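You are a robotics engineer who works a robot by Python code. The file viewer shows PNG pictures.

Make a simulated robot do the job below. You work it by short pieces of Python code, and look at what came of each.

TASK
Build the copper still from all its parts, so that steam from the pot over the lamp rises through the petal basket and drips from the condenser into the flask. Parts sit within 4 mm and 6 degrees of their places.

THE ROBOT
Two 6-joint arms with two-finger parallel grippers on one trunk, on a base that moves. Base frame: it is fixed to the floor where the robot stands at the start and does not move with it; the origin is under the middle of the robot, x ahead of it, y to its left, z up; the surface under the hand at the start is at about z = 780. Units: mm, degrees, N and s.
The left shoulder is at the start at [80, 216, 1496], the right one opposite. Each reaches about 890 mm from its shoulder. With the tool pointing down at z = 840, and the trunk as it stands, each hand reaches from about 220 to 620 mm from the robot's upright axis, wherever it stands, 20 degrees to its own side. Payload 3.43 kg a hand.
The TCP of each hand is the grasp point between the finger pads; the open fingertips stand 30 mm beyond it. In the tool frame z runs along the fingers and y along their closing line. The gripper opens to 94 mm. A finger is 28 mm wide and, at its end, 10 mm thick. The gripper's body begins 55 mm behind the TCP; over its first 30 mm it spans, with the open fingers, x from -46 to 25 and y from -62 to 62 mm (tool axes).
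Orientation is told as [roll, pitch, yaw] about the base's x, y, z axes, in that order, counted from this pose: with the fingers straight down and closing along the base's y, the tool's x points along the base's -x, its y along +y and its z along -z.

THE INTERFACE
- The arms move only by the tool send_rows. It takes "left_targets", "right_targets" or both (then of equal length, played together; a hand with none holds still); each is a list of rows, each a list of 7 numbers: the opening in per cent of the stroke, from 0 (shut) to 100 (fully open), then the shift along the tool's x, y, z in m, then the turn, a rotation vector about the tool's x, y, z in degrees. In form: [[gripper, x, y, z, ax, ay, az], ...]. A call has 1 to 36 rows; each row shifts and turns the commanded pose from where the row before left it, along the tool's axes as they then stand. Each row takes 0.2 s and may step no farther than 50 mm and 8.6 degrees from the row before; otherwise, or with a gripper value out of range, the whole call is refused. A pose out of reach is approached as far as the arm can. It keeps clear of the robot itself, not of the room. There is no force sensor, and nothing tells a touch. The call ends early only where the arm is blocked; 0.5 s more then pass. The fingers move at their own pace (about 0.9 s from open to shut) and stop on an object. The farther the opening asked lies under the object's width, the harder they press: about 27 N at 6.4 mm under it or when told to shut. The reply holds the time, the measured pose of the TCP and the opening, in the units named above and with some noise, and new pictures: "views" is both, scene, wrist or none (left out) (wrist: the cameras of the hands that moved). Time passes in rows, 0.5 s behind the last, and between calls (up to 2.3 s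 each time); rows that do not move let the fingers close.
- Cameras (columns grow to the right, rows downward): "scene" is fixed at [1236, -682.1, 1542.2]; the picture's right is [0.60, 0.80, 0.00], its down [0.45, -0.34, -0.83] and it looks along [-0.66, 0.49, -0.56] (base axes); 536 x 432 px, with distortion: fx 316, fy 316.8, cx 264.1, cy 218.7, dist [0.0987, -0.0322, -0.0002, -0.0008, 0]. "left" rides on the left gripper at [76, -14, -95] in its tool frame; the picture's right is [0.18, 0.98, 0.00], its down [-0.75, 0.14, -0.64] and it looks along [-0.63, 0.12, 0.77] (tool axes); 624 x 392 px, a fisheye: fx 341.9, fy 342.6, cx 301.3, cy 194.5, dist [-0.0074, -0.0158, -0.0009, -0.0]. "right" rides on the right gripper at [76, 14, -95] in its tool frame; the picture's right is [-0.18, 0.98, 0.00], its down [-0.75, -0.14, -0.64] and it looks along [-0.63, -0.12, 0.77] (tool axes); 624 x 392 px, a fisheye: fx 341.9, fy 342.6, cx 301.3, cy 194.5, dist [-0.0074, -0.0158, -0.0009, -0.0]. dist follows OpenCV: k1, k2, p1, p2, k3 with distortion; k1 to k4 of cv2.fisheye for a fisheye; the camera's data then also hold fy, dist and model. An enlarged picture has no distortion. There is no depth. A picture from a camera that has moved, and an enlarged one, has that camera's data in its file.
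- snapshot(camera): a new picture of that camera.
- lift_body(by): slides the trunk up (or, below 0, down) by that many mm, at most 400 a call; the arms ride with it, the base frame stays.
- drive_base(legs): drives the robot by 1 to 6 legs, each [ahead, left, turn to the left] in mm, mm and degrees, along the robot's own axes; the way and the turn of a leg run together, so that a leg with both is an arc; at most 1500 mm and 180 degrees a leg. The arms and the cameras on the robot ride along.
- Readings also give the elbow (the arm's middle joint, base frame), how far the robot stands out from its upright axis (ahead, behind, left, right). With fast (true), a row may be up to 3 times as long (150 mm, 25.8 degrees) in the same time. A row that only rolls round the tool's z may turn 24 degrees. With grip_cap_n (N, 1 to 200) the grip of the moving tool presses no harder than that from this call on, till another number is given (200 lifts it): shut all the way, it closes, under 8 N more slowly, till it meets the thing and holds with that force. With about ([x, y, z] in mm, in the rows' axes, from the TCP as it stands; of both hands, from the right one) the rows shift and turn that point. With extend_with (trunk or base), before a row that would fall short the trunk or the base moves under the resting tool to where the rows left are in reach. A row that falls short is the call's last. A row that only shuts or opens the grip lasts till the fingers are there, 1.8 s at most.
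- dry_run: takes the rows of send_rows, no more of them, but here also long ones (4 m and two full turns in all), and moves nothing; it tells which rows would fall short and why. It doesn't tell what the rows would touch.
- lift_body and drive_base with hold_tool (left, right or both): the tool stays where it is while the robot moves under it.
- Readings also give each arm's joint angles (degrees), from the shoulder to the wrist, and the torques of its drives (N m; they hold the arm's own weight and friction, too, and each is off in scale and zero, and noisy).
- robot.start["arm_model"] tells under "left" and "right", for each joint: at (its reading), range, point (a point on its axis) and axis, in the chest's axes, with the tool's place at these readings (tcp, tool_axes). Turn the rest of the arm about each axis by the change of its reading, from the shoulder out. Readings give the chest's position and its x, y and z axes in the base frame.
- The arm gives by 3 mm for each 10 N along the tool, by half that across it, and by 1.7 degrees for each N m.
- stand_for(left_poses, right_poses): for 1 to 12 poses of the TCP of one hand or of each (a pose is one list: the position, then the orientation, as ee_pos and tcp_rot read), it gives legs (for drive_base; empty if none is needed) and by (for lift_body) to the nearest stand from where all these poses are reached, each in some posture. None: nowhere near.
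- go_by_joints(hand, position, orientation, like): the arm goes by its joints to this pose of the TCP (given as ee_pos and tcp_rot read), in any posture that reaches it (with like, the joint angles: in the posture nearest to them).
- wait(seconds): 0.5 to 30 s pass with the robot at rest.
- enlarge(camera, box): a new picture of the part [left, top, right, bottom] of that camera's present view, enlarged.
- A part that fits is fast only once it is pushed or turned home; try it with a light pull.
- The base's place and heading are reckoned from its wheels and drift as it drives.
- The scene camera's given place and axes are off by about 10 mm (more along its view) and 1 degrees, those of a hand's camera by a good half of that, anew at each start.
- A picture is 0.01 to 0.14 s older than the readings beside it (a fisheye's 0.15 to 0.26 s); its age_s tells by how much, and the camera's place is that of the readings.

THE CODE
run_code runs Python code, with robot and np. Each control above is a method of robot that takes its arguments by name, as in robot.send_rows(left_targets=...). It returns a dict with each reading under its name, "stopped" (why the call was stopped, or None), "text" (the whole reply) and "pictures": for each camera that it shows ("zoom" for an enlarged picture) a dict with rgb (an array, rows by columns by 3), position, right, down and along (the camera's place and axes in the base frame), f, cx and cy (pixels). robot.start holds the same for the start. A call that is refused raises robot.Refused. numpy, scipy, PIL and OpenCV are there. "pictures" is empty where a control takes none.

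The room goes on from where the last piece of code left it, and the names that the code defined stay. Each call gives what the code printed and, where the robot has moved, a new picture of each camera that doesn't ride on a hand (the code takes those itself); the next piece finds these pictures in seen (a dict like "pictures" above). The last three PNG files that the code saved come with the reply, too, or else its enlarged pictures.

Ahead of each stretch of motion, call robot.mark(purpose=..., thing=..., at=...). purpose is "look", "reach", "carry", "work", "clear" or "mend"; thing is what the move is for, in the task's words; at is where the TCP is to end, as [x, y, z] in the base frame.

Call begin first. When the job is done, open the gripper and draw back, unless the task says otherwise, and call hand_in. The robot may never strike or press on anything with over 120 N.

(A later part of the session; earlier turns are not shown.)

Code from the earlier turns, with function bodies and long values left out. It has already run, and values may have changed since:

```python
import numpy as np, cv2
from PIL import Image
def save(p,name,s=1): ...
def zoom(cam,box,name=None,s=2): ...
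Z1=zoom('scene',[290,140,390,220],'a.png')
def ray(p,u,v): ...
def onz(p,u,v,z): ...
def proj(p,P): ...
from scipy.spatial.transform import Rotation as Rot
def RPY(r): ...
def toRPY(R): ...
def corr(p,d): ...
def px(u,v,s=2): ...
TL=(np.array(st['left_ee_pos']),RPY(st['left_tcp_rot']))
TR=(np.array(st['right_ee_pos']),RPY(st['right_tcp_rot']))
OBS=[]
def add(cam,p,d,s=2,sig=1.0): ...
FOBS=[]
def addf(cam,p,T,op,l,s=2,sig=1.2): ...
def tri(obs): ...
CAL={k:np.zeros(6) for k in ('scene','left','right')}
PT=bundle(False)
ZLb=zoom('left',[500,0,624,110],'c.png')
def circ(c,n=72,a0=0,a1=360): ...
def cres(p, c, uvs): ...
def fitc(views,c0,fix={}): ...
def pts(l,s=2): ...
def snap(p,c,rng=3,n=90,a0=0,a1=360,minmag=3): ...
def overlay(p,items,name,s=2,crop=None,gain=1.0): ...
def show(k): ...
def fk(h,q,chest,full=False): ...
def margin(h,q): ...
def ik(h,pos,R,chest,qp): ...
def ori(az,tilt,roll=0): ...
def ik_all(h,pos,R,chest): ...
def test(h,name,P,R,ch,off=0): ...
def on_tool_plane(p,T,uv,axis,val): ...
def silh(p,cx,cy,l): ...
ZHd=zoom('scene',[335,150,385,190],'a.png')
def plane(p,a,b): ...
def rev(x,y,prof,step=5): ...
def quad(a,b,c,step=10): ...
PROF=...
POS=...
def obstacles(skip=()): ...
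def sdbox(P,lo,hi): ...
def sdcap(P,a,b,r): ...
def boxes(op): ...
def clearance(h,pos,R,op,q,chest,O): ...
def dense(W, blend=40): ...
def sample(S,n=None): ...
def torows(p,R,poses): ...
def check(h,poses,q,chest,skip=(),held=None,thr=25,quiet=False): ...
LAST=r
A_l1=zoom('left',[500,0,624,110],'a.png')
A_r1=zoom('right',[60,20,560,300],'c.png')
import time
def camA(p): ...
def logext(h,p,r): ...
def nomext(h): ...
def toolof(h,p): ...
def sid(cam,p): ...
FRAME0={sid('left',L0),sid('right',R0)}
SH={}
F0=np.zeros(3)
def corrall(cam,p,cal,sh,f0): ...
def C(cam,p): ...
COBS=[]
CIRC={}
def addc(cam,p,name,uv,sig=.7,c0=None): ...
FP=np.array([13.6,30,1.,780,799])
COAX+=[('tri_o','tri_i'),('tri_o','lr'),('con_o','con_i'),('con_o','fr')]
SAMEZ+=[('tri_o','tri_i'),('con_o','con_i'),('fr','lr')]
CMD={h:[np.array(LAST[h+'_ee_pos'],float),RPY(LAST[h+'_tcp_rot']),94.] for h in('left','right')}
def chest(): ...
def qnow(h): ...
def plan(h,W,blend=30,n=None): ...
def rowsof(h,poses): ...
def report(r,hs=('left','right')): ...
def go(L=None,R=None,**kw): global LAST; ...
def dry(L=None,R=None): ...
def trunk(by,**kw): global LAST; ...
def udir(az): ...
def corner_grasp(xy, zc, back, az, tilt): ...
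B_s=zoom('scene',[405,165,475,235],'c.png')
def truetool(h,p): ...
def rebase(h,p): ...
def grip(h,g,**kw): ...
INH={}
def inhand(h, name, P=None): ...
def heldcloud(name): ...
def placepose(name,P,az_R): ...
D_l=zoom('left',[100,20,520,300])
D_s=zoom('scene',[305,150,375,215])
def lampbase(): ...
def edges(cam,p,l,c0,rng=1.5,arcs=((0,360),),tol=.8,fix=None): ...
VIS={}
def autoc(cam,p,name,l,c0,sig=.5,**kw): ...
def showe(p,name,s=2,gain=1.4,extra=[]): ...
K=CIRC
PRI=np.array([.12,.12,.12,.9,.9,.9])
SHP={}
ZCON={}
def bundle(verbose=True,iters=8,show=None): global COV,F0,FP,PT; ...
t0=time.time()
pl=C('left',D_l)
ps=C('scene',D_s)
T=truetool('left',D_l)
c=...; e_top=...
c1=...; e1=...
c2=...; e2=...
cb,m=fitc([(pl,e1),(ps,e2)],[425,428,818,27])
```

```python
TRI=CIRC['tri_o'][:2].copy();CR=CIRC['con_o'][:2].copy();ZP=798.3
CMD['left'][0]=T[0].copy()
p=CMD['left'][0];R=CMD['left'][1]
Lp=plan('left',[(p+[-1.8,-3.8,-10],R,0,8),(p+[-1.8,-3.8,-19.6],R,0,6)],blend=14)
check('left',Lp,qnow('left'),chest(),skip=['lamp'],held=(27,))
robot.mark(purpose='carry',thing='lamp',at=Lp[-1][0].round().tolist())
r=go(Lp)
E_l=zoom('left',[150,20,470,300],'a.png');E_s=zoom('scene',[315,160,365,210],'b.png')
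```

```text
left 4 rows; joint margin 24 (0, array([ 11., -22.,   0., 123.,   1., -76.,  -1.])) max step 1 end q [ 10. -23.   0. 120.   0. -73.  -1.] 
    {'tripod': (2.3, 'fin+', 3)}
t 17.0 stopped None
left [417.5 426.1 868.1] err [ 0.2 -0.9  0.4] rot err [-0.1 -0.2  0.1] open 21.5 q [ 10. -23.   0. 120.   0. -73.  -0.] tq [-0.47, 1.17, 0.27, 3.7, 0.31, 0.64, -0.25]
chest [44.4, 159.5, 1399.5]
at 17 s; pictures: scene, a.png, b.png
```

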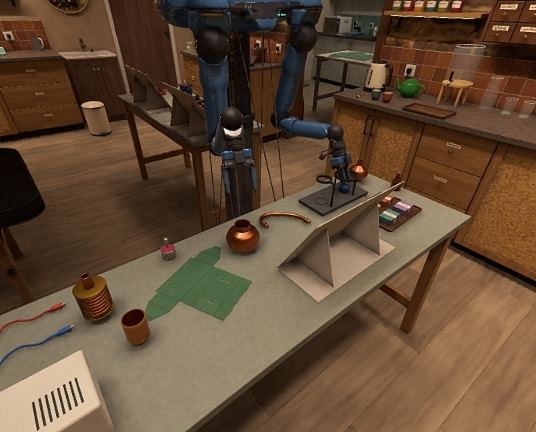

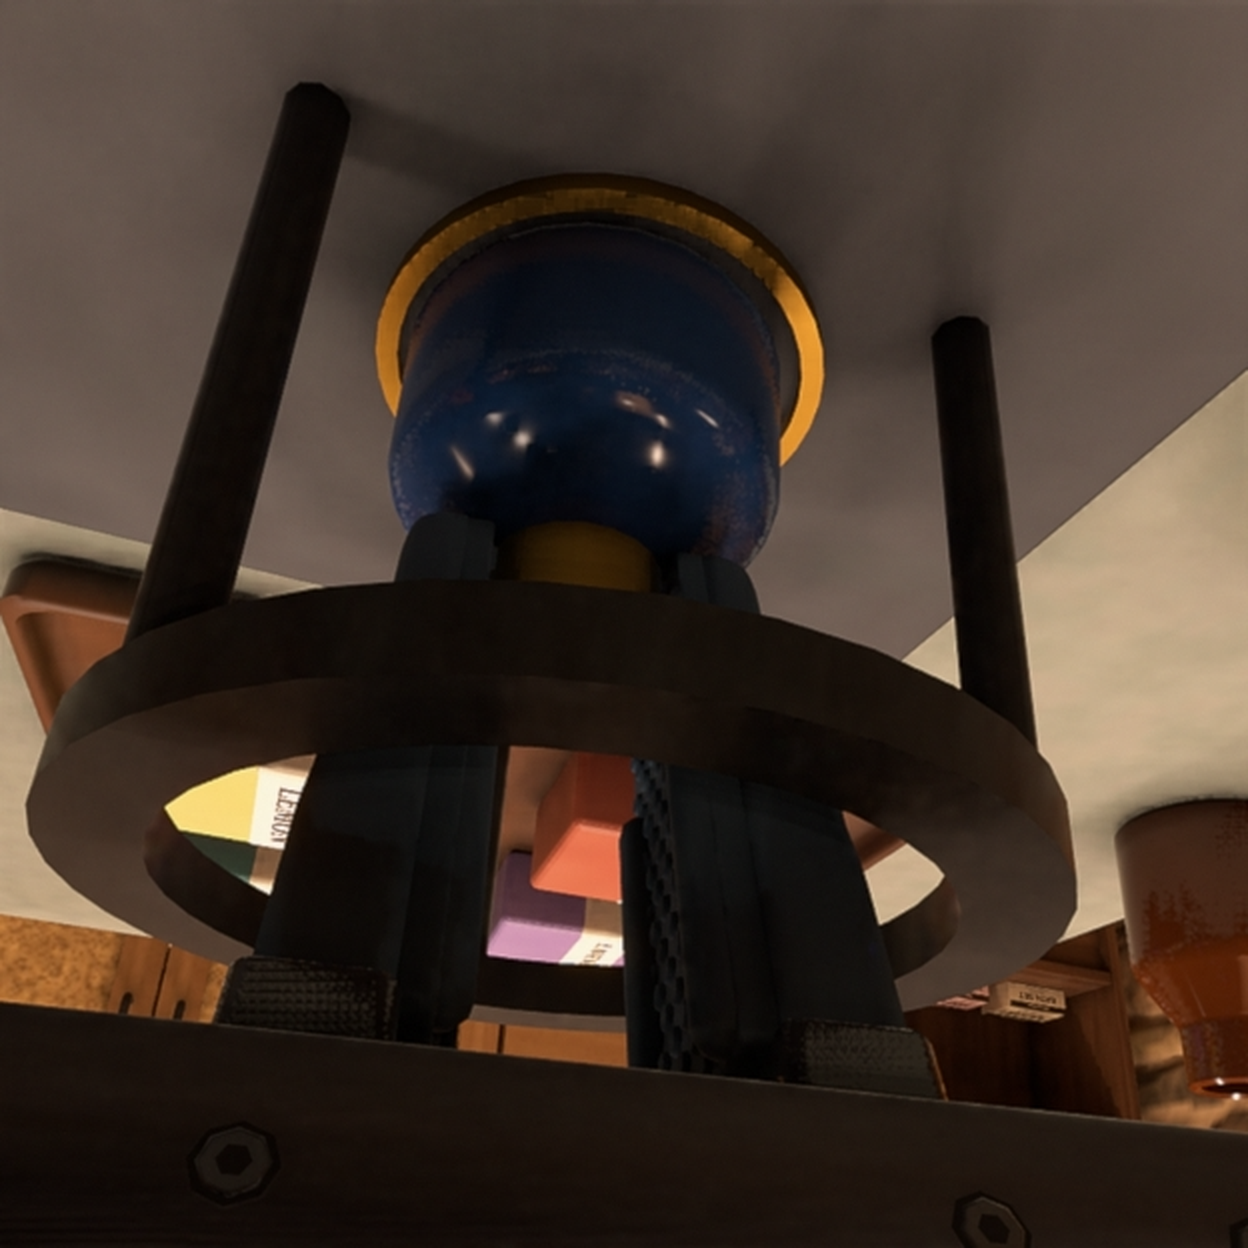

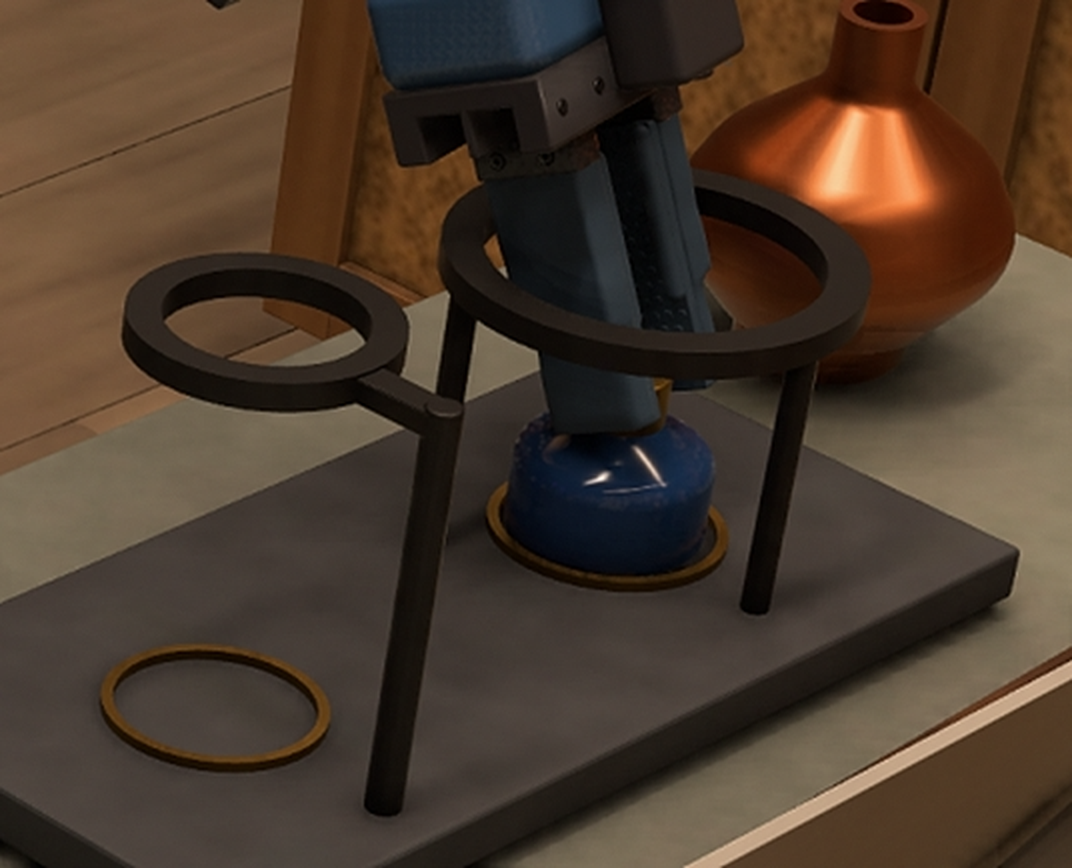

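```python
POS['lamp']=[425.8,427.5,ZP];POS['flask']=[*PT['fl'][:2],779]
print('flask silh',silh(pl,*POS['flask'][:2],[(953,740),(1076,733),(962,832),(1091,822),(995,872),(1076,862),(1002,905),(1078,905)]))
hx=fitc([(C('scene',ZHd),pts([(488,226),(543,204),(599,228),(543,250)]))],[368,591,890,12.7],{3:12.7})[0];print('head top',hx)
for cand in [(360,603),(364,597),(368,591),(372,585),(376,579)]:
    print(cand,silh(C('scene',ZHd),*cand,[(709,495),(300,420)]),silh(pl,*cand,[(1168,565)]),silh(C('left',A_l1),*cand,[(677,240),(750,348)]))
def fgrasp(xy,zb,az,th=60,e=22,h=40):
    R=ori(az,th);return np.array([xy[0],xy[1],zb+h])-e*R[:,2],R
pF,RF=fgrasp(POS['flask'],779,-12)
save_cmd=[x.copy() if hasattr(x,'copy') else x for x in CMD['left']]
p0,R0_=CMD['left'][0],CMD['left'][1]
Wf=[(p0+[1,0,40],R0_,27,18),(p0+[0,5,100],R0_,27,32),(pF+[-75,0,150],ori(-8,52),72,42),(pF+[-48,10,30],RF,72,30)]
CMD['left'][2]=27
Lp=plan('left',Wf,blend=24);q=check('left',Lp,qnow('left'),chest(),thr=40)
q=check('left',[(pF+[-48,10,30],RF,72),(pF,RF,72)],q,chest(),thr=40)
CMD['left']=[pF,RF,0];inhand('left','flask');hc=heldcloud('flask')
for az,ap in((-30,-35),(-20,-25),(-10,-20),(0,-10)):
    pE,RE=fgrasp(CR,ZP,az);b=-udir(ap)*72
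    W2=[(pF+[-10,-5,140],RF,0,30),(pE+b+[0,40,135],RE,0,42),(pE+b+[0,0,90],RE,0,30),(pE+b+[0,0,9],RE,0,26),(pE+[0,0,9],RE,0,16),(pE,RE,0,8)]
    print(az);check('left',plan('left',W2,blend=22),q,chest(),skip=['flask'],held=(48,hc))
CMD['left']=save_cmd
```

```text
flask silh [(23.0, 778.8), (24.0, 783.7), (24.5, 822.5), (22.6, 823.0), (14.3, 840.5), (14.8, 838.7), (13.7, 854.3), (12.5, 855.7)]
head top [372.5 587.  891.5  12.7]
(360, 603) [(49.9, 822.9), (45.1, 826.8)] [(58.1, 811.4)] [(7.9, 736.9), (46.7, 781.5)]
(364, 597) [(49.8, 826.3), (44.8, 830.1)] [(51.7, 813.4)] [(8.5, 746.3), (46.6, 790.2)]
(368, 591) [(49.6, 829.7), (44.5, 833.5)] [(45.2, 815.5)] [(9.1, 755.8), (46.4, 798.9)]
(372, 585) [(49.5, 833.0), (44.2, 836.8)] [(38.7, 817.5)] [(9.7, 765.2), (46.3, 807.6)]
(376, 579) [(49.3, 836.4), (43.9, 840.1)] [(32.3, 819.6)] [(10.3, 774.7), (46.1, 816.2)]
left 16 rows; joint margin 12 (4, array([ 13., -20.,   0., 135.,   2., -91.,  -4.])) max step 12 end q [ 62.   6.   0.  76.  61. -73. -89.] 
    {'lamp': (1.4, 'tip-', 0), 'flask': (35.9, 'tip+', 15), 'head': (20.1, 'body', 15), 'tripod': (4.4, 'fin+', 0), 'table': (34.8, 'cam', 15)}
left 2 rows; joint margin 42 (0, array([ 62.,   6.,   0.,  76.,  61., -73., -89.])) max step 12 end q [ 56.  10.   0.  65.  64. -63. -93.] 
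    {'flask': (12.1, 'tip-', 1), 'head': (18.6, 'body', 1), 'table': (4.8, 'cam', 1)}
-30
left 25 rows; joint margin 13 (13, array([ 43., -42.,   0., 134.,  59., -76., -80.])) max step 11 end q [ -2. -32.   0. 107.  56. -30. -68.] 
    {'head': (19.9, 'cam', 0), 'tripod': (13.8, 'body', 21), 'cring': (8.2, 'box', 24), 'plate': (24.1, 'tip+', 24), 'table': (18.5, 'cam', 0), 'held-cring': (13.3, '', 15), 'held-plate': (0.2, '', 24)}
-20
left 25 rows; joint margin 11 (13, array([ 30., -50.,   0., 136.,  55., -54., -71.])) max step 19 end q [-16. -34.   0. 107.  13. -14. -15.] 
    {'head': (19.8, 'cam', 0), 'cring': (8.2, 'box', 24), 'plate': (24.1, 'tip+', 24), 'table': (18.9, 'cam', 0), 'held-cring': (13.2, '', 16), 'held-plate': (0.2, '', 24)}
-10
left 26 rows; joint margin 9 (13, array([ 13., -52.,   0., 138.,  38., -34., -45.])) max step 69 end q [-32. -33.   0. 107. -51. -24.  60.] 
    {'head': (19.9, 'cam', 0), 'cring': (8.2, 'box', 25), 'plate': (24.2, 'tip+', 25), 'table': (18.1, 'cam', 0), 'held-cring': (13.1, '', 16), 'held-plate': (0.2, '', 25)}
0
left 26 rows; joint margin 10 (13, array([-30., -52.,   0., 137., -44., -38.,  53.])) max step 81 end q [-44. -30.   0. 106. -61. -43.  79.] 
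    {'head': (19.9, 'cam', 0), 'cring': (8.2, 'box', 25), 'plate': (24.2, 'tip-', 25), 'table': (18.4, 'cam', 0), 'held-cring': (13.1, '', 16), 'held-plate': (0.2, '', 25)}
at 17 s; pictures: none, as the robot has not moved
```

```python
POS['head']=[369,590,779]
robot.mark(purpose='clear',thing='lamp',at=(CMD['left'][0]+[0,5,100]).round().tolist())
r=grip('left',27)
Lp=plan('left',Wf,blend=24)
robot.mark(purpose='reach',thing='flask',at=pF.round().tolist())
r=go(Lp)
F_l=zoom('left',[100,10,520,300],'a.png');F_s=zoom('scene',[320,135,410,210],'b.png')
```

```text
t 17.8 stopped None
left [416.9 425.4 865.8] err [-0.4 -1.6 -1.9] rot err [-0.1 -0.1  0.1] open 26.8 q [ 10. -23.   0. 120.   0. -73.  -0.] tq [0.14, 1.39, -0.1, 4.98, 0.1, 0.73, -0.26]
chest [44.4, 159.8, 1399.4]
t 19.8 stopped None
left [424.7 488.5 965.9] err [ -50.9 -189.6  105.9] rot err [ 0.9 29.3 16.7] open 42.4 q [ 29. -19.   0. 133.  12. -86. -21.] tq [-0.83, 2.01, -0.17, 5.41, 0.32, 0.86, -0.22]
chest [44.5, 159.3, 1399.4]
at 20 s; pictures: scene, a.png, b.png
```

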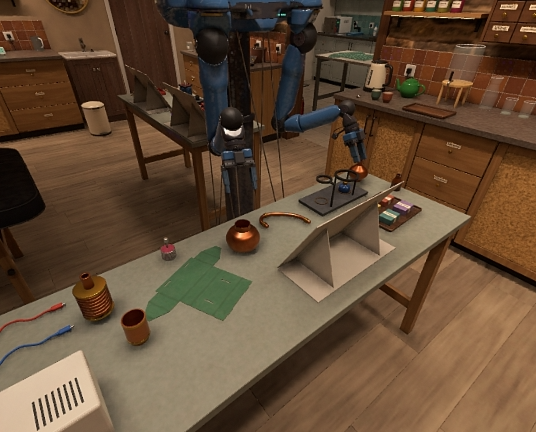

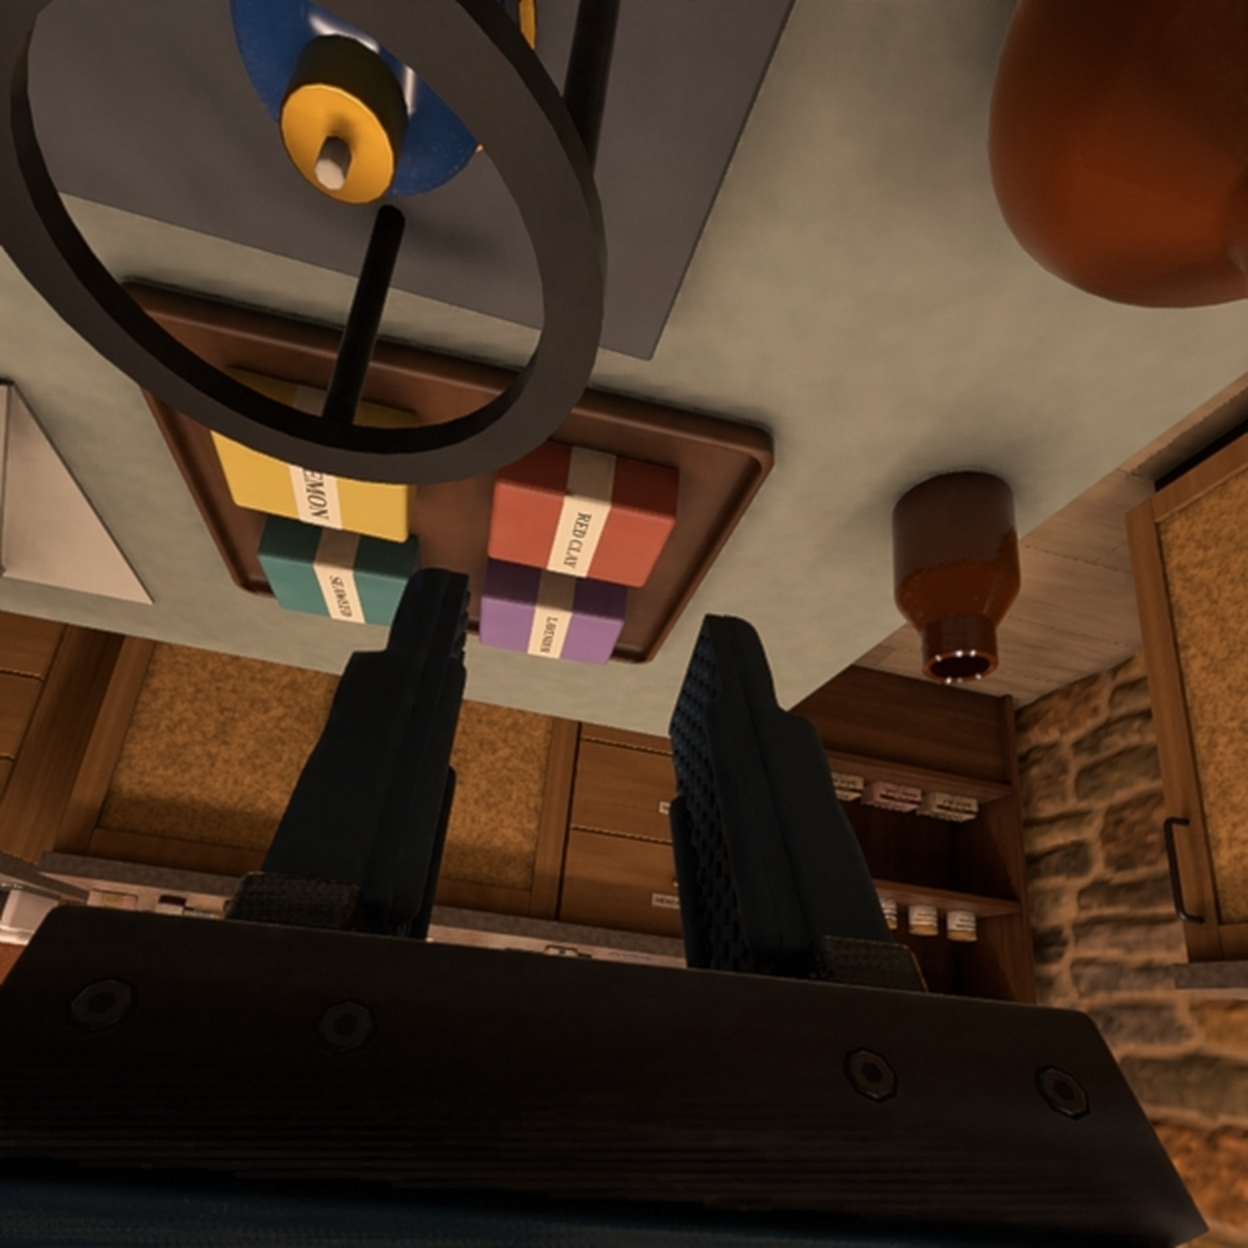

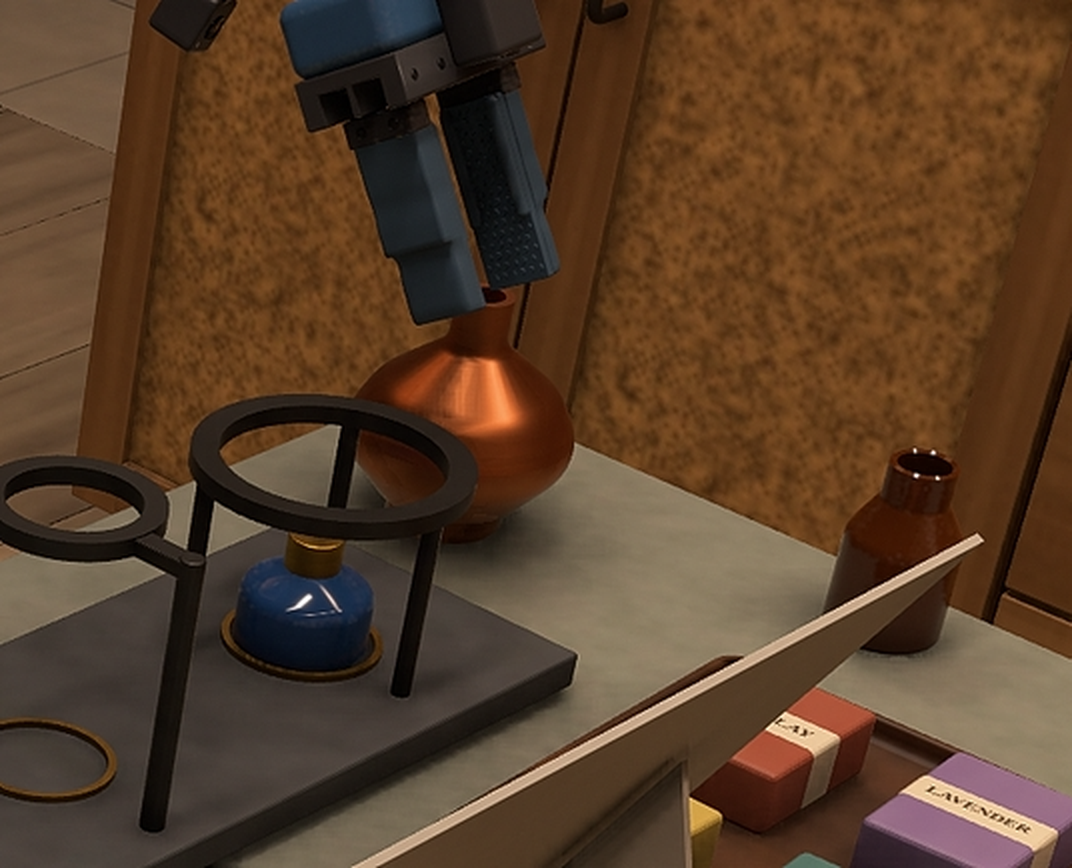

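```python
print(r['text'])
for i,(p,R,g) in enumerate(Lp): print(i,p,toRPY(R),round(g))
```

```text
t: 19.8
left_ee_pos: [424.7, 488.5, 965.9]
left_tcp_rot: [-1.0, -30.8, 5.8]
left_opening: 42.4
left_joint angles: [28.6, -18.8, 0.0, 133.2, 12.4, -86.0, -20.8]
left_joint torques: [-0.83, 2.01, -0.17, 5.41, 0.32, 0.86, -0.22]
left_elbow: [56.2, 336.5, 1045.5]
left hand out of reach, approached as far as the arm can: row 7 (row 7: the arm would meet the robot's body; short by 21.0 mm and 3.0 degrees)
right_ee_pos: [444.5, -170.1, 1041.7]
right_tcp_rot: [-0.1, -29.8, -19.6]
right_opening: 82.0
right_joint angles: [19.2, -9.3, 0.0, 141.4, -0.3, -102.3, 0.3]
right_joint torques: [-0.69, 6.06, -0.56, 6.68, 0.11, 0.42, -0.02]
right_elbow: [99.9, -48.1, 1036.1]
left joints allow a turn about the tool's z of: [150.0, -190.0]
trunk travel left (down, up): [-732.0, 108.0]
robot x, y, heading: [47.8, 164.4, -0.1]
stands out: [443.0, 381.0, 377.0, 386.0]
chest position: [44.5, 159.3, 1399.4]
chest axes: [[1.0, -0.0009, 0.0], [0.0009, 1.0, 0.0003], [0.0, -0.0003, 1.0]]
0 [417.5 427.  874.7] [ -0.  -24.    9.5] 27
1 [417.9 427.  891.4] [ -0.  -24.    9.5] 27
2 [418.2 427.5 910.9] [ -0.  -24.    9.5] 27
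3 [417.8 429.6 938.9] [ -0.  -24.    9.5] 27
4 [418.3 438.5 963.7] [ -0.1 -24.8   9.1] 28
5 [422.7 472.1 969.8] [ -0.7 -28.7   6.9] 35
6 [427.8 511.1 971.8] [ -1.1 -33.4   4.3] 42
7 [433.  550.1 973.8] [ -1.4 -38.    1.6] 49
8 [438.1 589.  975.9] [ -1.3 -42.6  -1.3] 57
9 [443.3 628.  977.9] [ -0.9 -47.3  -4.4] 64
10 [448.6 661.7 975.7] [ -0.2 -51.5  -7.5] 71
11 [454.6 670.4 953.3] [ -0.1 -53.8  -8.8] 72
12 [460.8 672.6 925.8] [ -0.1 -55.6  -9.7] 72
13 [467.  674.9 898.2] [ -0.1 -57.5 -10.6] 72
14 [473.  677.2 871.4] [ -0.  -59.2 -11.6] 72
15 [475.6 678.1 860. ] [  0. -60. -12.] 72
at 20 s; pictures: none, as the robot has not moved
```

```python
def resync(h,g=None):
    CMD[h]=[np.array(LAST[h+'_ee_pos'],float),RPY(LAST[h+'_tcp_rot']),float(LAST[h+'_opening']) if g is None else g]
resync('left')
_check=check
def check(h,poses,q,chest_,**kw):
    qe=_check(h,poses,q,chest_,**kw);m=(999,0,'')
    for i,(p,R,g) in enumerate(poses):
        q=ik(h,p,R,np.array(chest_,float),q)
        if q is None:return None
        J=fk(h,q,np.array(chest_,float),True)[2]
        for nm,a,b in(('upper',J[1],J[3]),('fore',J[3],J[5])):
            d=sdcap(np.array([[chest_[0],chest_[1],0.]]),a*[1,1,0],b*[1,1,0],0)[0]
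            if d<m[0]:m=(round(float(d)),i,nm)
    print('    mast dist',m);return qe
def go(L=None,R=None,**kw):
    global LAST
    n=max(len(L or []),len(R or []));k=int(np.ceil(n/36));m=int(np.ceil(n/k))
    P={h:(x+[x[-1]]*(n-len(x))) for h,x in(('left',L),('right',R)) if x}
    for i in range(0,n,m):
        a={h+'_targets':rowsof(h,x[i:i+m]) for h,x in P.items()}
        r=robot.send_rows(**a,**kw);LAST=r
        for h,x in P.items(): e=x[i:i+m][-1];CMD[h]=[e[0].copy(),e[1].copy(),float(e[2])]
        if r['stopped'] or 'out of reach' in r['text']: print('!!!!',r['text']);break
    report(r,tuple(P));return r
def dry(L=None,R=None):
    a={}
    for h,x in(('left',L),('right',R)):
        if x:
            ix=np.unique(np.linspace(0,len(x)-1,min(36,len(x))).round().astype(int));a[h+'_targets']=rowsof(h,[x[i] for i in ix])
    print(robot.dry_run(**a)['text'])
Wf=[(np.array([490,620,965.]),ori(-4,44),65,38),(pF+[-42,10,90],ori(-11,57),72,34),(pF+[-40,9,28],RF,72,26)]
Lp=plan('left',Wf,blend=24);q=check('left',Lp,qnow('left'),chest(),thr=40)
sv=list(CMD['left']);CMD['left']=[pF,RF,0]
pE,RE=fgrasp(CR,ZP,-6);b=np.array([-6,-84,0.])
W2=[(pF+[0,-5,120],RF,0,30),(pF+[5,-130,165],ori(-4,60),0,42),(pE+[45,30,150],RE,0,42),(pE+b+[0,0,120],RE,0,34),(pE+b+[0,0,10],RE,0,28),(pE+[0,0,10],RE,0,18),(pE,RE,0,8)]
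L2=plan('left',W2,blend=22);CMD['left']=sv
check('left',L2,ik('left',pF,RF,chest(),q),chest(),skip=['flask'],held=(48,hc))
dry(Lp+[(pF,RF,72)]+L2)
```

```text
left 10 rows; joint margin 15 (0, array([ 32., -17.,   0., 132.,  15., -85., -24.])) max step 11 end q [ 61.   7.   0.  75.  61. -71. -89.] 
    {'flask': (29.5, 'tip-', 9), 'head': (22.5, 'body', 9), 'table': (32.8, 'cam', 9)}
    mast dist (179, 0, 'fore')
left 28 rows; joint margin 14 (12, array([ -9., -31.,   0., 133.,  -5., -42.,   5.])) max step 18 end q [-37. -32.   0. 106. -58. -32.  70.] 
    {'head': (20.7, 'cam', 0), 'cring': (8.2, 'box', 27), 'plate': (24.1, 'tip+', 27), 'table': (18.8, 'cam', 0), 'held-cring': (13.9, '', 16), 'held-plate': (0.4, '', 27)}
    mast dist (176, 9, 'fore')
every row is in reach
at 20 s; pictures: scene
```

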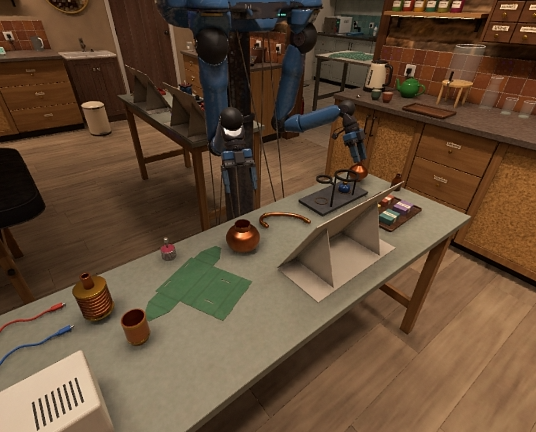

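```python
robot.mark(purpose='reach',thing='flask',at=pF.round().tolist())
r=go(Lp)
G_l=zoom('left',[130,10,490,290]);G_s=zoom('scene',[345,135,415,205],'b.png')
def cloud_sil(name,P=None):
    P=POS[name] if P is None else P
    return [[P[0],P[1],P[2]+z,r_] for r_,z in PROF[name] if r_>0]
PROF['flask']=[(24,0),(24,44),(13.5,60),(13.5,79)]
overlay(C('left',G_l),cloud_sil('flask'),'a.png')
```

```text
t 22.1 stopped None
left [484.2 676.  859.1] err [ 0.6 -1.1  1.1] rot err [0.1 0.2 0.2] open 72.0 q [ 61.   6.   0.  76.  61. -71. -88.] tq [0.07, 10.45, -0.34, 6.03, 0.95, 0.22, -0.3]
chest [44.7, 159.9, 1399.4]
at 22 s; pictures: scene, b.png, a.png
```

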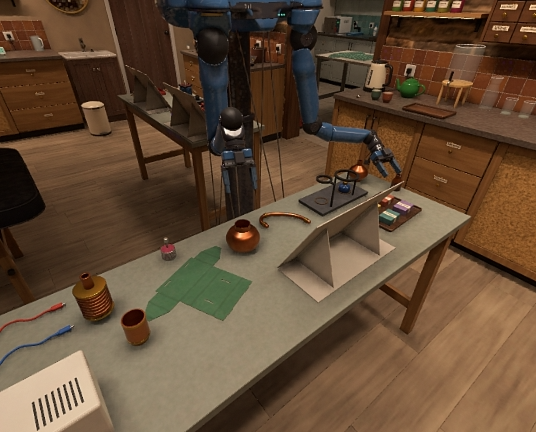

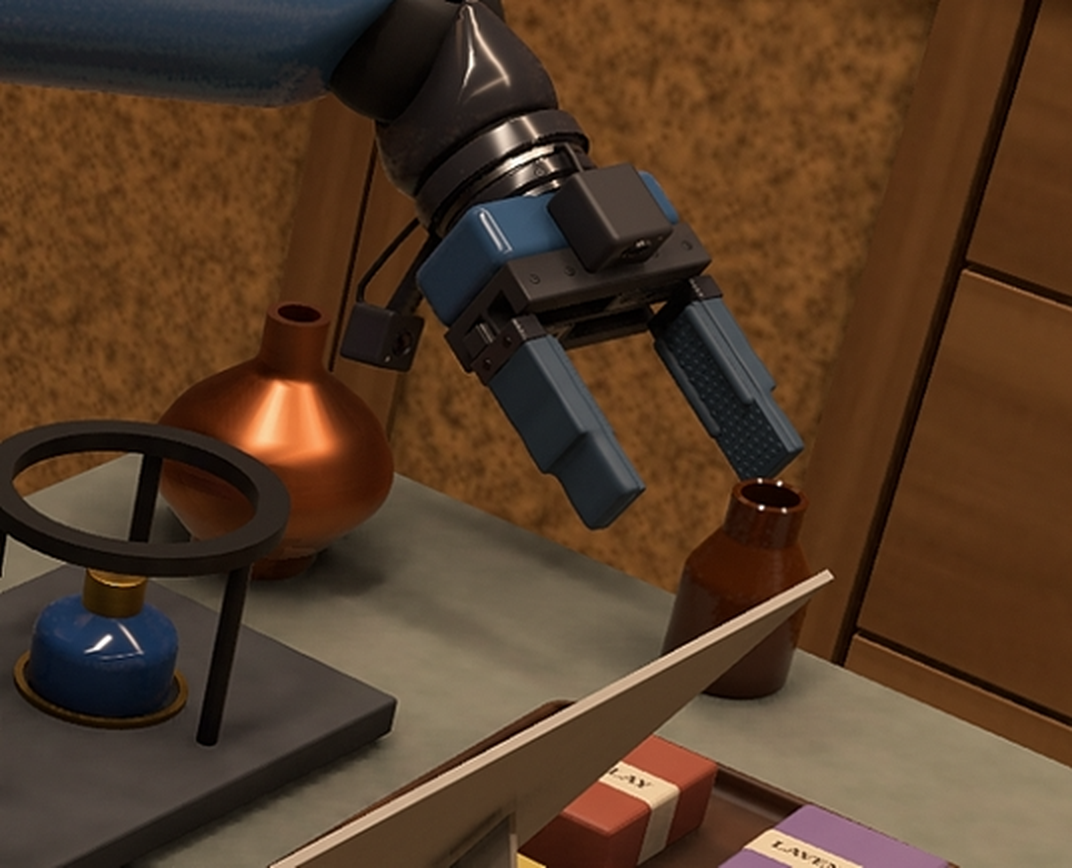

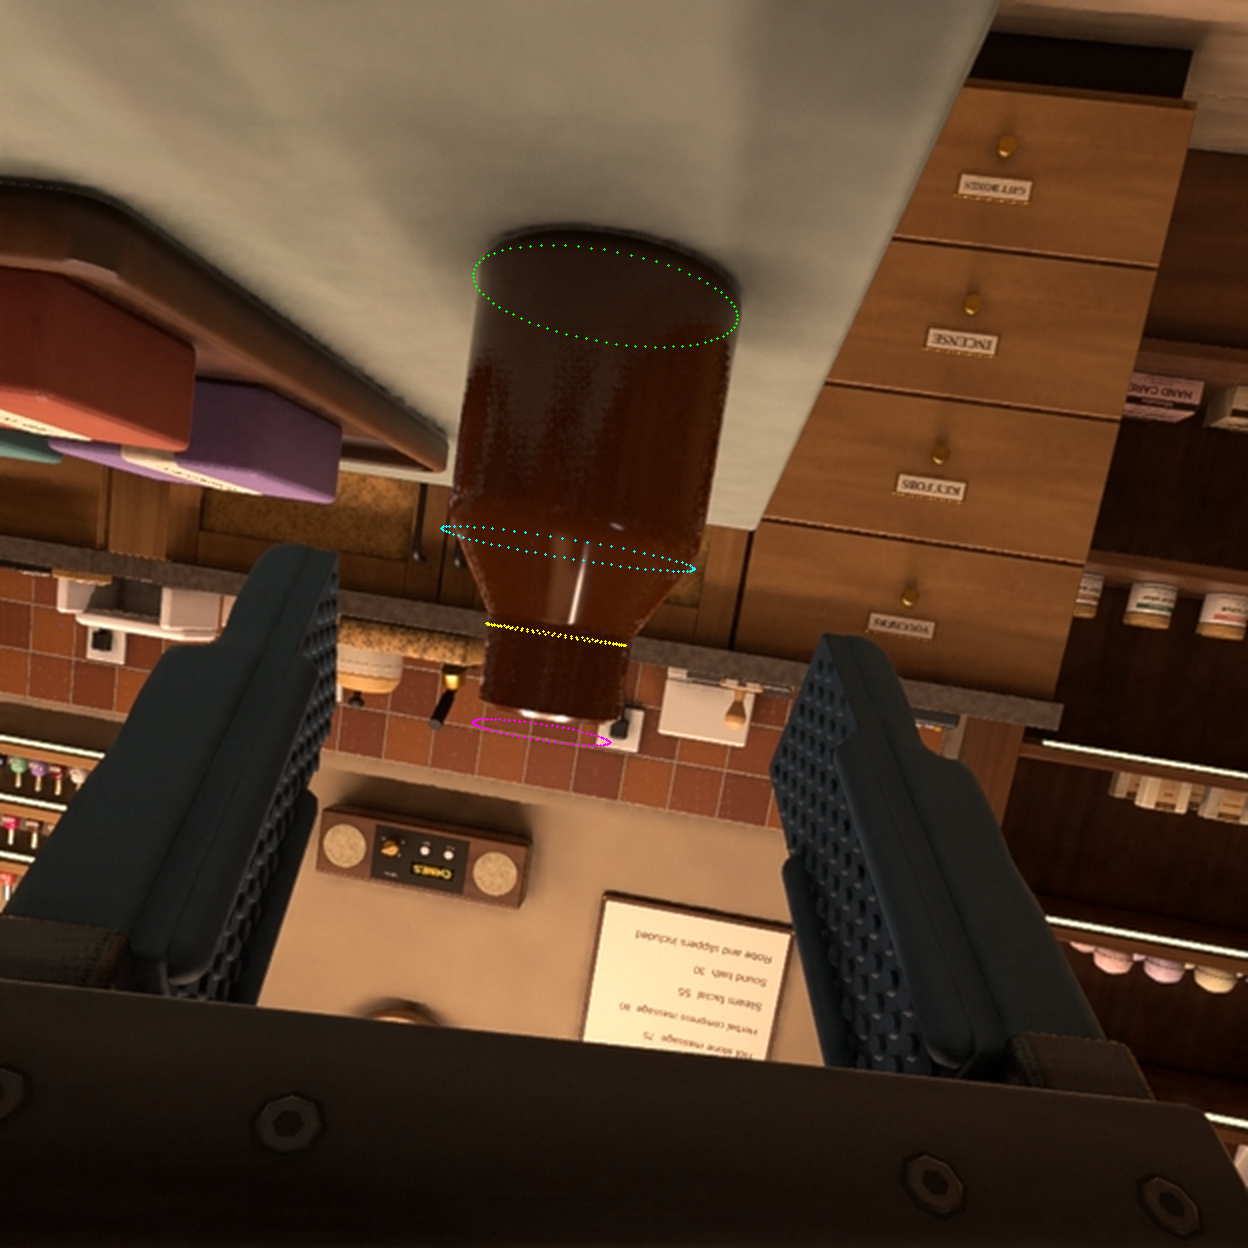

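```python
add('left',G_l,dict(tc=(752,529),fl=(548,716)),sig=1.2)
add('left',F_l,dict(p3=(650,360),fl=(960,668)),sig=1.2)
add('scene',G_s,dict(fl=(771,492),p3=(396,701)),sig=1.5)
autoc('left',F_l,'tri_i',[(28,70),(545,300),(390,452),(150,365),(400,10)],CIRC['tri_i'],sig=1)
autoc('left',F_l,'tri_o',[(603,290),(390,484),(130,365),(0,245),(550,100)],CIRC['tri_o'],sig=1,arcs=((-80,100),))
bundle(show=['tri_o','con_o','lr','pot_o'])
pg=C('left',G_l)
POS['flask']=[*PT['fl'][:2],FP[3]]
print(silh(pg,*POS['flask'][:2],[(473,330),(735,330),(452,500),(706,540),(487,612),(632,636),(480,698),(622,718)]))
```

```text
left tri_i [422.3 433.  884.2  47.3] 7
left tri_o [427.6 426.  884.2  56. ] 10
{'scene': array([-0.37,  1.12,  0.09, -0.65, -3.6 , -7.53]), 'left': array([-0.97, -0.05,  0.22,  1.98, -3.87, -2.66]), 'right': array([-0.27,  0.26, -0.04,  4.29,  0.35,  7.34])} FP [ 13.7   30.11   0.91 778.25 797.39] F0 [ 0.05  0.14 -0.06]
big [(('left', 'tri_i'), 8.4)]
  shot ('left', np.float64(313.3), np.float64(463.9), np.float64(1009.8)) [ 0.14  0.06  0.01  1.42 -0.19 -1.22]
  shot ('left', np.float64(314.6), np.float64(399.2), np.float64(941.1)) [-0.03  0.01  0.   -1.13  1.8  -0.14]
  shot ('left', np.float64(363.1), np.float64(688.6), np.float64(840.9)) [-0.13  0.03  0.03 -0.22  1.32  0.1 ]
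  shot ('left', np.float64(558.7), np.float64(154.3), np.float64(1227.4)) [-0.12 -0.01 -0.02  0.63 -0.47  0.95]
  shot ('left', np.float64(602.6), np.float64(316.9), np.float64(1225.8)) [-0.11 -0.22  0.04 -2.12  0.98 -0.21]
  shot ('left', np.float64(692.0), np.float64(508.5), np.float64(963.4)) [-0.   -0.05 -0.   -0.21 -0.05  0.11]
  shot ('right', np.float64(322.5), np.float64(-282.7), np.float64(1103.4)) [ 0.05  0.05  0.01  0.31 -0.55 -0.31]
  shot ('right', np.float64(343.0), np.float64(-117.3), np.float64(1000.3)) [-0.03 -0.03  0.03  0.79 -0.44  0.25]
  shot ('right', np.float64(366.5), np.float64(-120.4), np.float64(1104.6)) [ 0.19 -0.02  0.19 -3.41 -0.73  1.73]
{'bd': array([ 767.7,  273.4, 1043.4]), 'fl': array([543.8, 664.7, 856.9]), 'knob': array([ 347.6, -422.1,  862. ]), 'p1': array([354.7, 203.1, 797.4]), 'p2': array([503.8, 204.8, 797.4]), 'p3': array([499.6, 513. , 797.4]), 'p4': array([351.1, 510.6, 797.4]), 'post': array([486. , 273.2, 912.8]), 'sA': array([714.1, 401.1, 807.3]), 'sB': array([710.8, 418.7, 812.2]), 'tc': array([871.3, 712.3, 777.9]), 'wick': array([811.1, 553.1, 835.7])}
con_o [428.2 272.8 913.4  35. ] [0.8 0.6 0.8 0.1]
lr [426.5 427.6 801.2  32.4] [0.8 0.6 0.8 0.1]
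pot_o [ 452.6 -172.4  879.1   28.9] [1.  0.8 0.8 0.2]
tri_o [426.5 427.6 883.6  55.9] [0.8 0.6 0.8 0.1]
[(23.5, 789.7), (23.5, 782.1), (23.5, 819.4), (24.8, 819.1), (14.3, 838.5), (14.0, 838.8), (13.5, 855.0), (14.6, 854.7)]
at 22 s; pictures: none, as the robot has not moved
```

```python
COBS[:]=[o for o in COBS if not(o[1] is F_l and o[2]=='tri_i')]
bundle(False,show=['tri_o','con_o'])
TRI=CIRC['tri_o'][:2].copy();CR=CIRC['con_o'][:2].copy();ZP=FP[4];ZT=FP[3]
POS['flask']=[*PT['fl'][:2],ZT];PROF['flask']=[(24,0),(24,41),(14,60),(14,79)]
T=truetool('left',G_l);print(T[0],CMD['left'][0]);CMD['left'][0]=T[0].copy()
pF,RF=fgrasp(POS['flask'],ZT,-12,e=21,h=38)
Lp=plan('left',[(pF,RF,68,14)],blend=20)
check('left',Lp,qnow('left'),chest())
r=go(Lp)
r=grip('left',0)
H_l=zoom('left',[130,10,490,290]);inhand('left','flask')
overlay(C('left',H_l),cloud_sil('flask'),'a.png')
```

```text
{'scene': array([-0.35,  1.12,  0.08, -0.86, -3.22, -7.42]), 'left': array([-0.99, -0.01,  0.2 ,  1.88, -3.98, -2.5 ]), 'right': array([-0.28,  0.27, -0.05,  4.26,  0.29,  7.43])} FP [ 13.7   30.15   0.88 778.25 797.57] F0 [-0.06  0.03 -0.07]
big []
con_o [428.  272.6 913.4  35. ] [0.8 0.6 0.8 0.1]
tri_o [426.2 427.6 883.7  55.9] [0.8 0.6 0.8 0.1]
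[483.9 677.7 860.5] [483.6 677.1 858. ]
left 5 rows; joint margin 45 (0, array([ 60.,   7.,   0.,  74.,  61., -70., -89.])) max step 3 end q [ 55.  11.   0.  63.  64. -63. -93.] 
    {'flask': (10.1, 'tip-', 4), 'head': (18.7, 'body', 4), 'table': (1.5, 'cam', 4)}
    mast dist (230, 4, 'upper')
t 23.6 stopped None
left [526.2 668.9 825.3] err [ 0.5  0.4 -1.5] rot err [0.  0.2 0.1] open 67.4 q [ 55.  11.   0.  63.  64. -63. -93.] tq [-0.67, 10.74, 0.3, 6.38, 0.98, 0.12, -0.23]
chest [44.6, 159.6, 1399.4]
t 25.2 stopped None
left [526.  667.8 825.6] err [ 0.3 -0.7 -1.2] rot err [-0.  -0.   0.1] open 47.1 q [ 55.  11.   0.  63.  64. -63. -93.] tq [-0.09, 10.85, -0.69, 4.09, 0.56, 0.34, -0.25]
chest [44.4, 159.5, 1399.4]
at 25 s; pictures: scene, a.png
```

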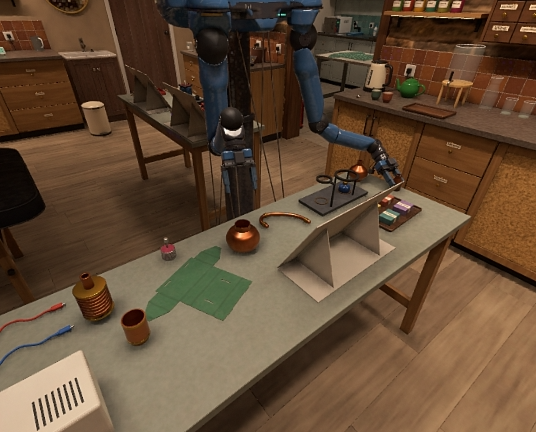

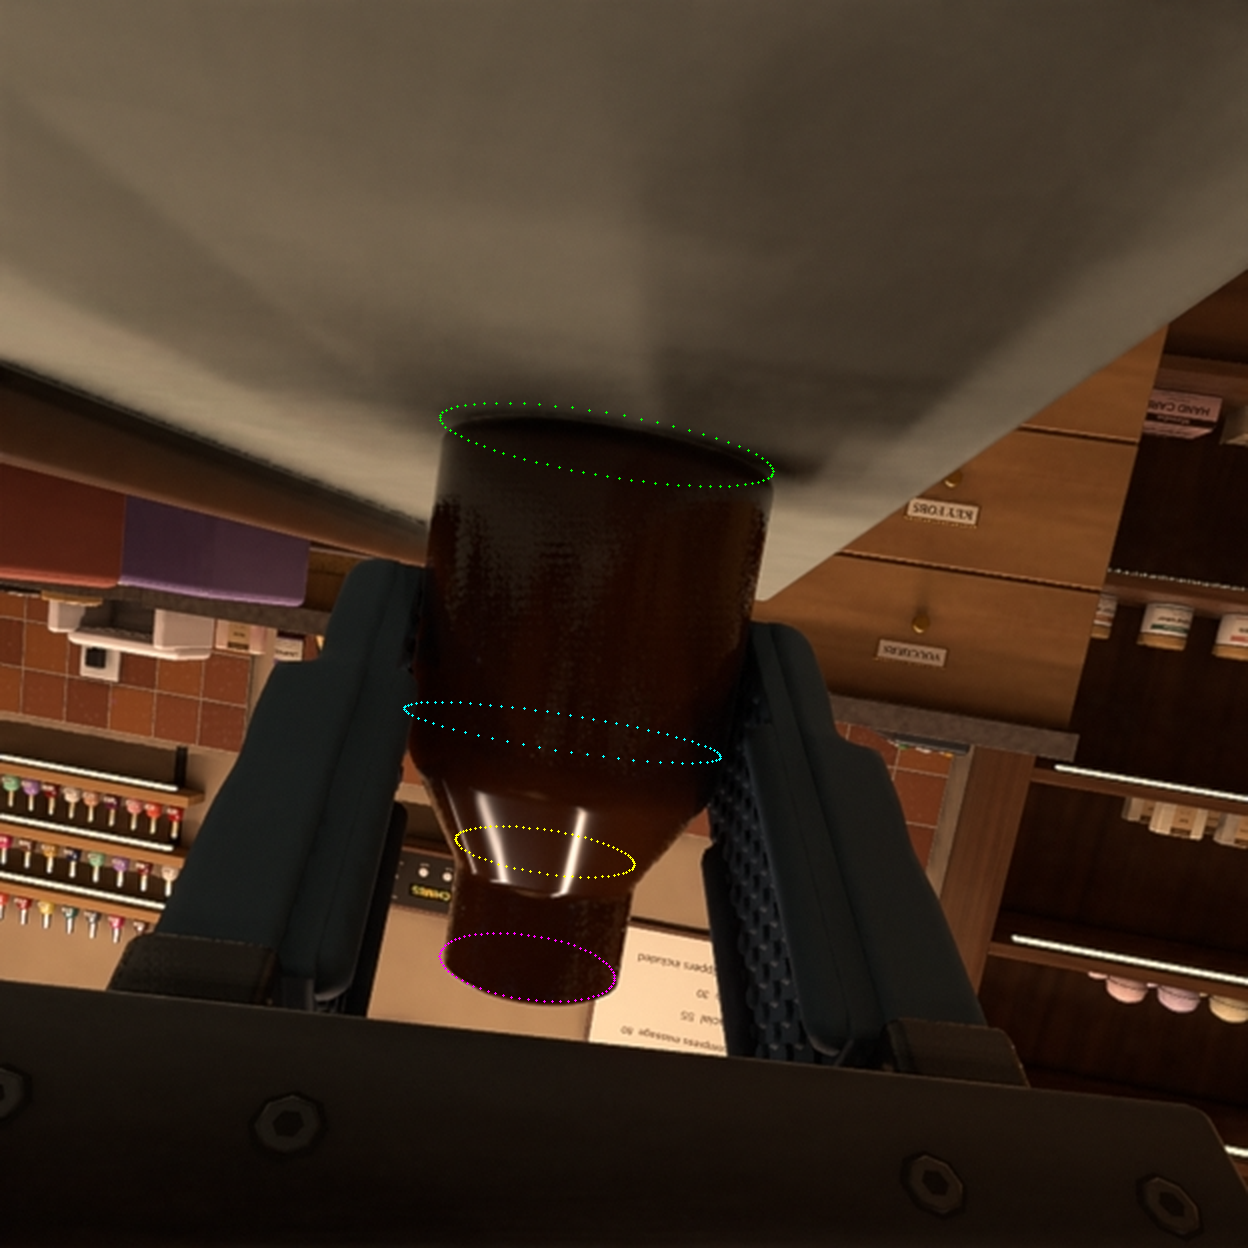

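```python
hc=heldcloud('flask')
RE=ori(-6,60);pE=placepose('flask',[*CR,ZP],RE);b=np.array([-4,-84,0.])
W2=[(pF+[10,-5,110],RF,0,28),(pF+[30,-150,165],ori(-4,60),0,42),(pE+[65,30,155],RE,0,42),(pE+b+[0,0,122],RE,0,34),(pE+b+[0,0,11],RE,0,28),(pE+[0,0,11],RE,0,18)]
L2=plan('left',W2,blend=22)
check('left',L2,qnow('left'),chest(),skip=['flask'],held=(48,hc))
t=robot.dry_run(left_targets=rowsof('left',L2))['text'];print(t)
if t.startswith('every row'):
    robot.mark(purpose='carry',thing='flask',at=pE.round().tolist())
    r=go(L2)
    I_l=zoom('left',[130,10,490,290]);I_s=zoom('scene',[300,165,355,215])
    b_=CMD['left'][0]+CMD['left'][1]@INH['flask'][0]
    its=[CIRC['fr'],CIRC['con_o'],[*b_,24],[*b_[:2],b_[2]+79,13.5]]
    overlay(C('left',I_l),its,'a.png',gain=1.4);overlay(C('scene',I_s),its,'b.png',gain=1.4)
```

```text
left 27 rows; joint margin 15 (13, array([-19., -28.,   0., 132., -16., -45.,  18.])) max step 16 end q [-37. -32.   0. 108. -56. -33.  68.] 
    {'head': (22.0, 'cam', 0), 'cring': (10.1, 'fin+', 19), 'table': (14.6, 'cam', 0), 'held-cring': (13.9, '', 16), 'held-plate': (11.0, '', 22)}
    mast dist (183, 20, 'fore')
every row is in reach
t 31.0 stopped None
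left [410.7 273.5 855.2] err [ 0.8 -1.  -1.9] rot err [-0.   0.2 -0.1] open 47.1 q [-37. -32.   0. 108. -56. -33.  68.] tq [-0.55, -0.77, -0.86, 5.92, -0.56, 0.6, -0.27]
chest [44.5, 159.6, 1399.4]
at 31 s; pictures: scene, a.png, b.png
```

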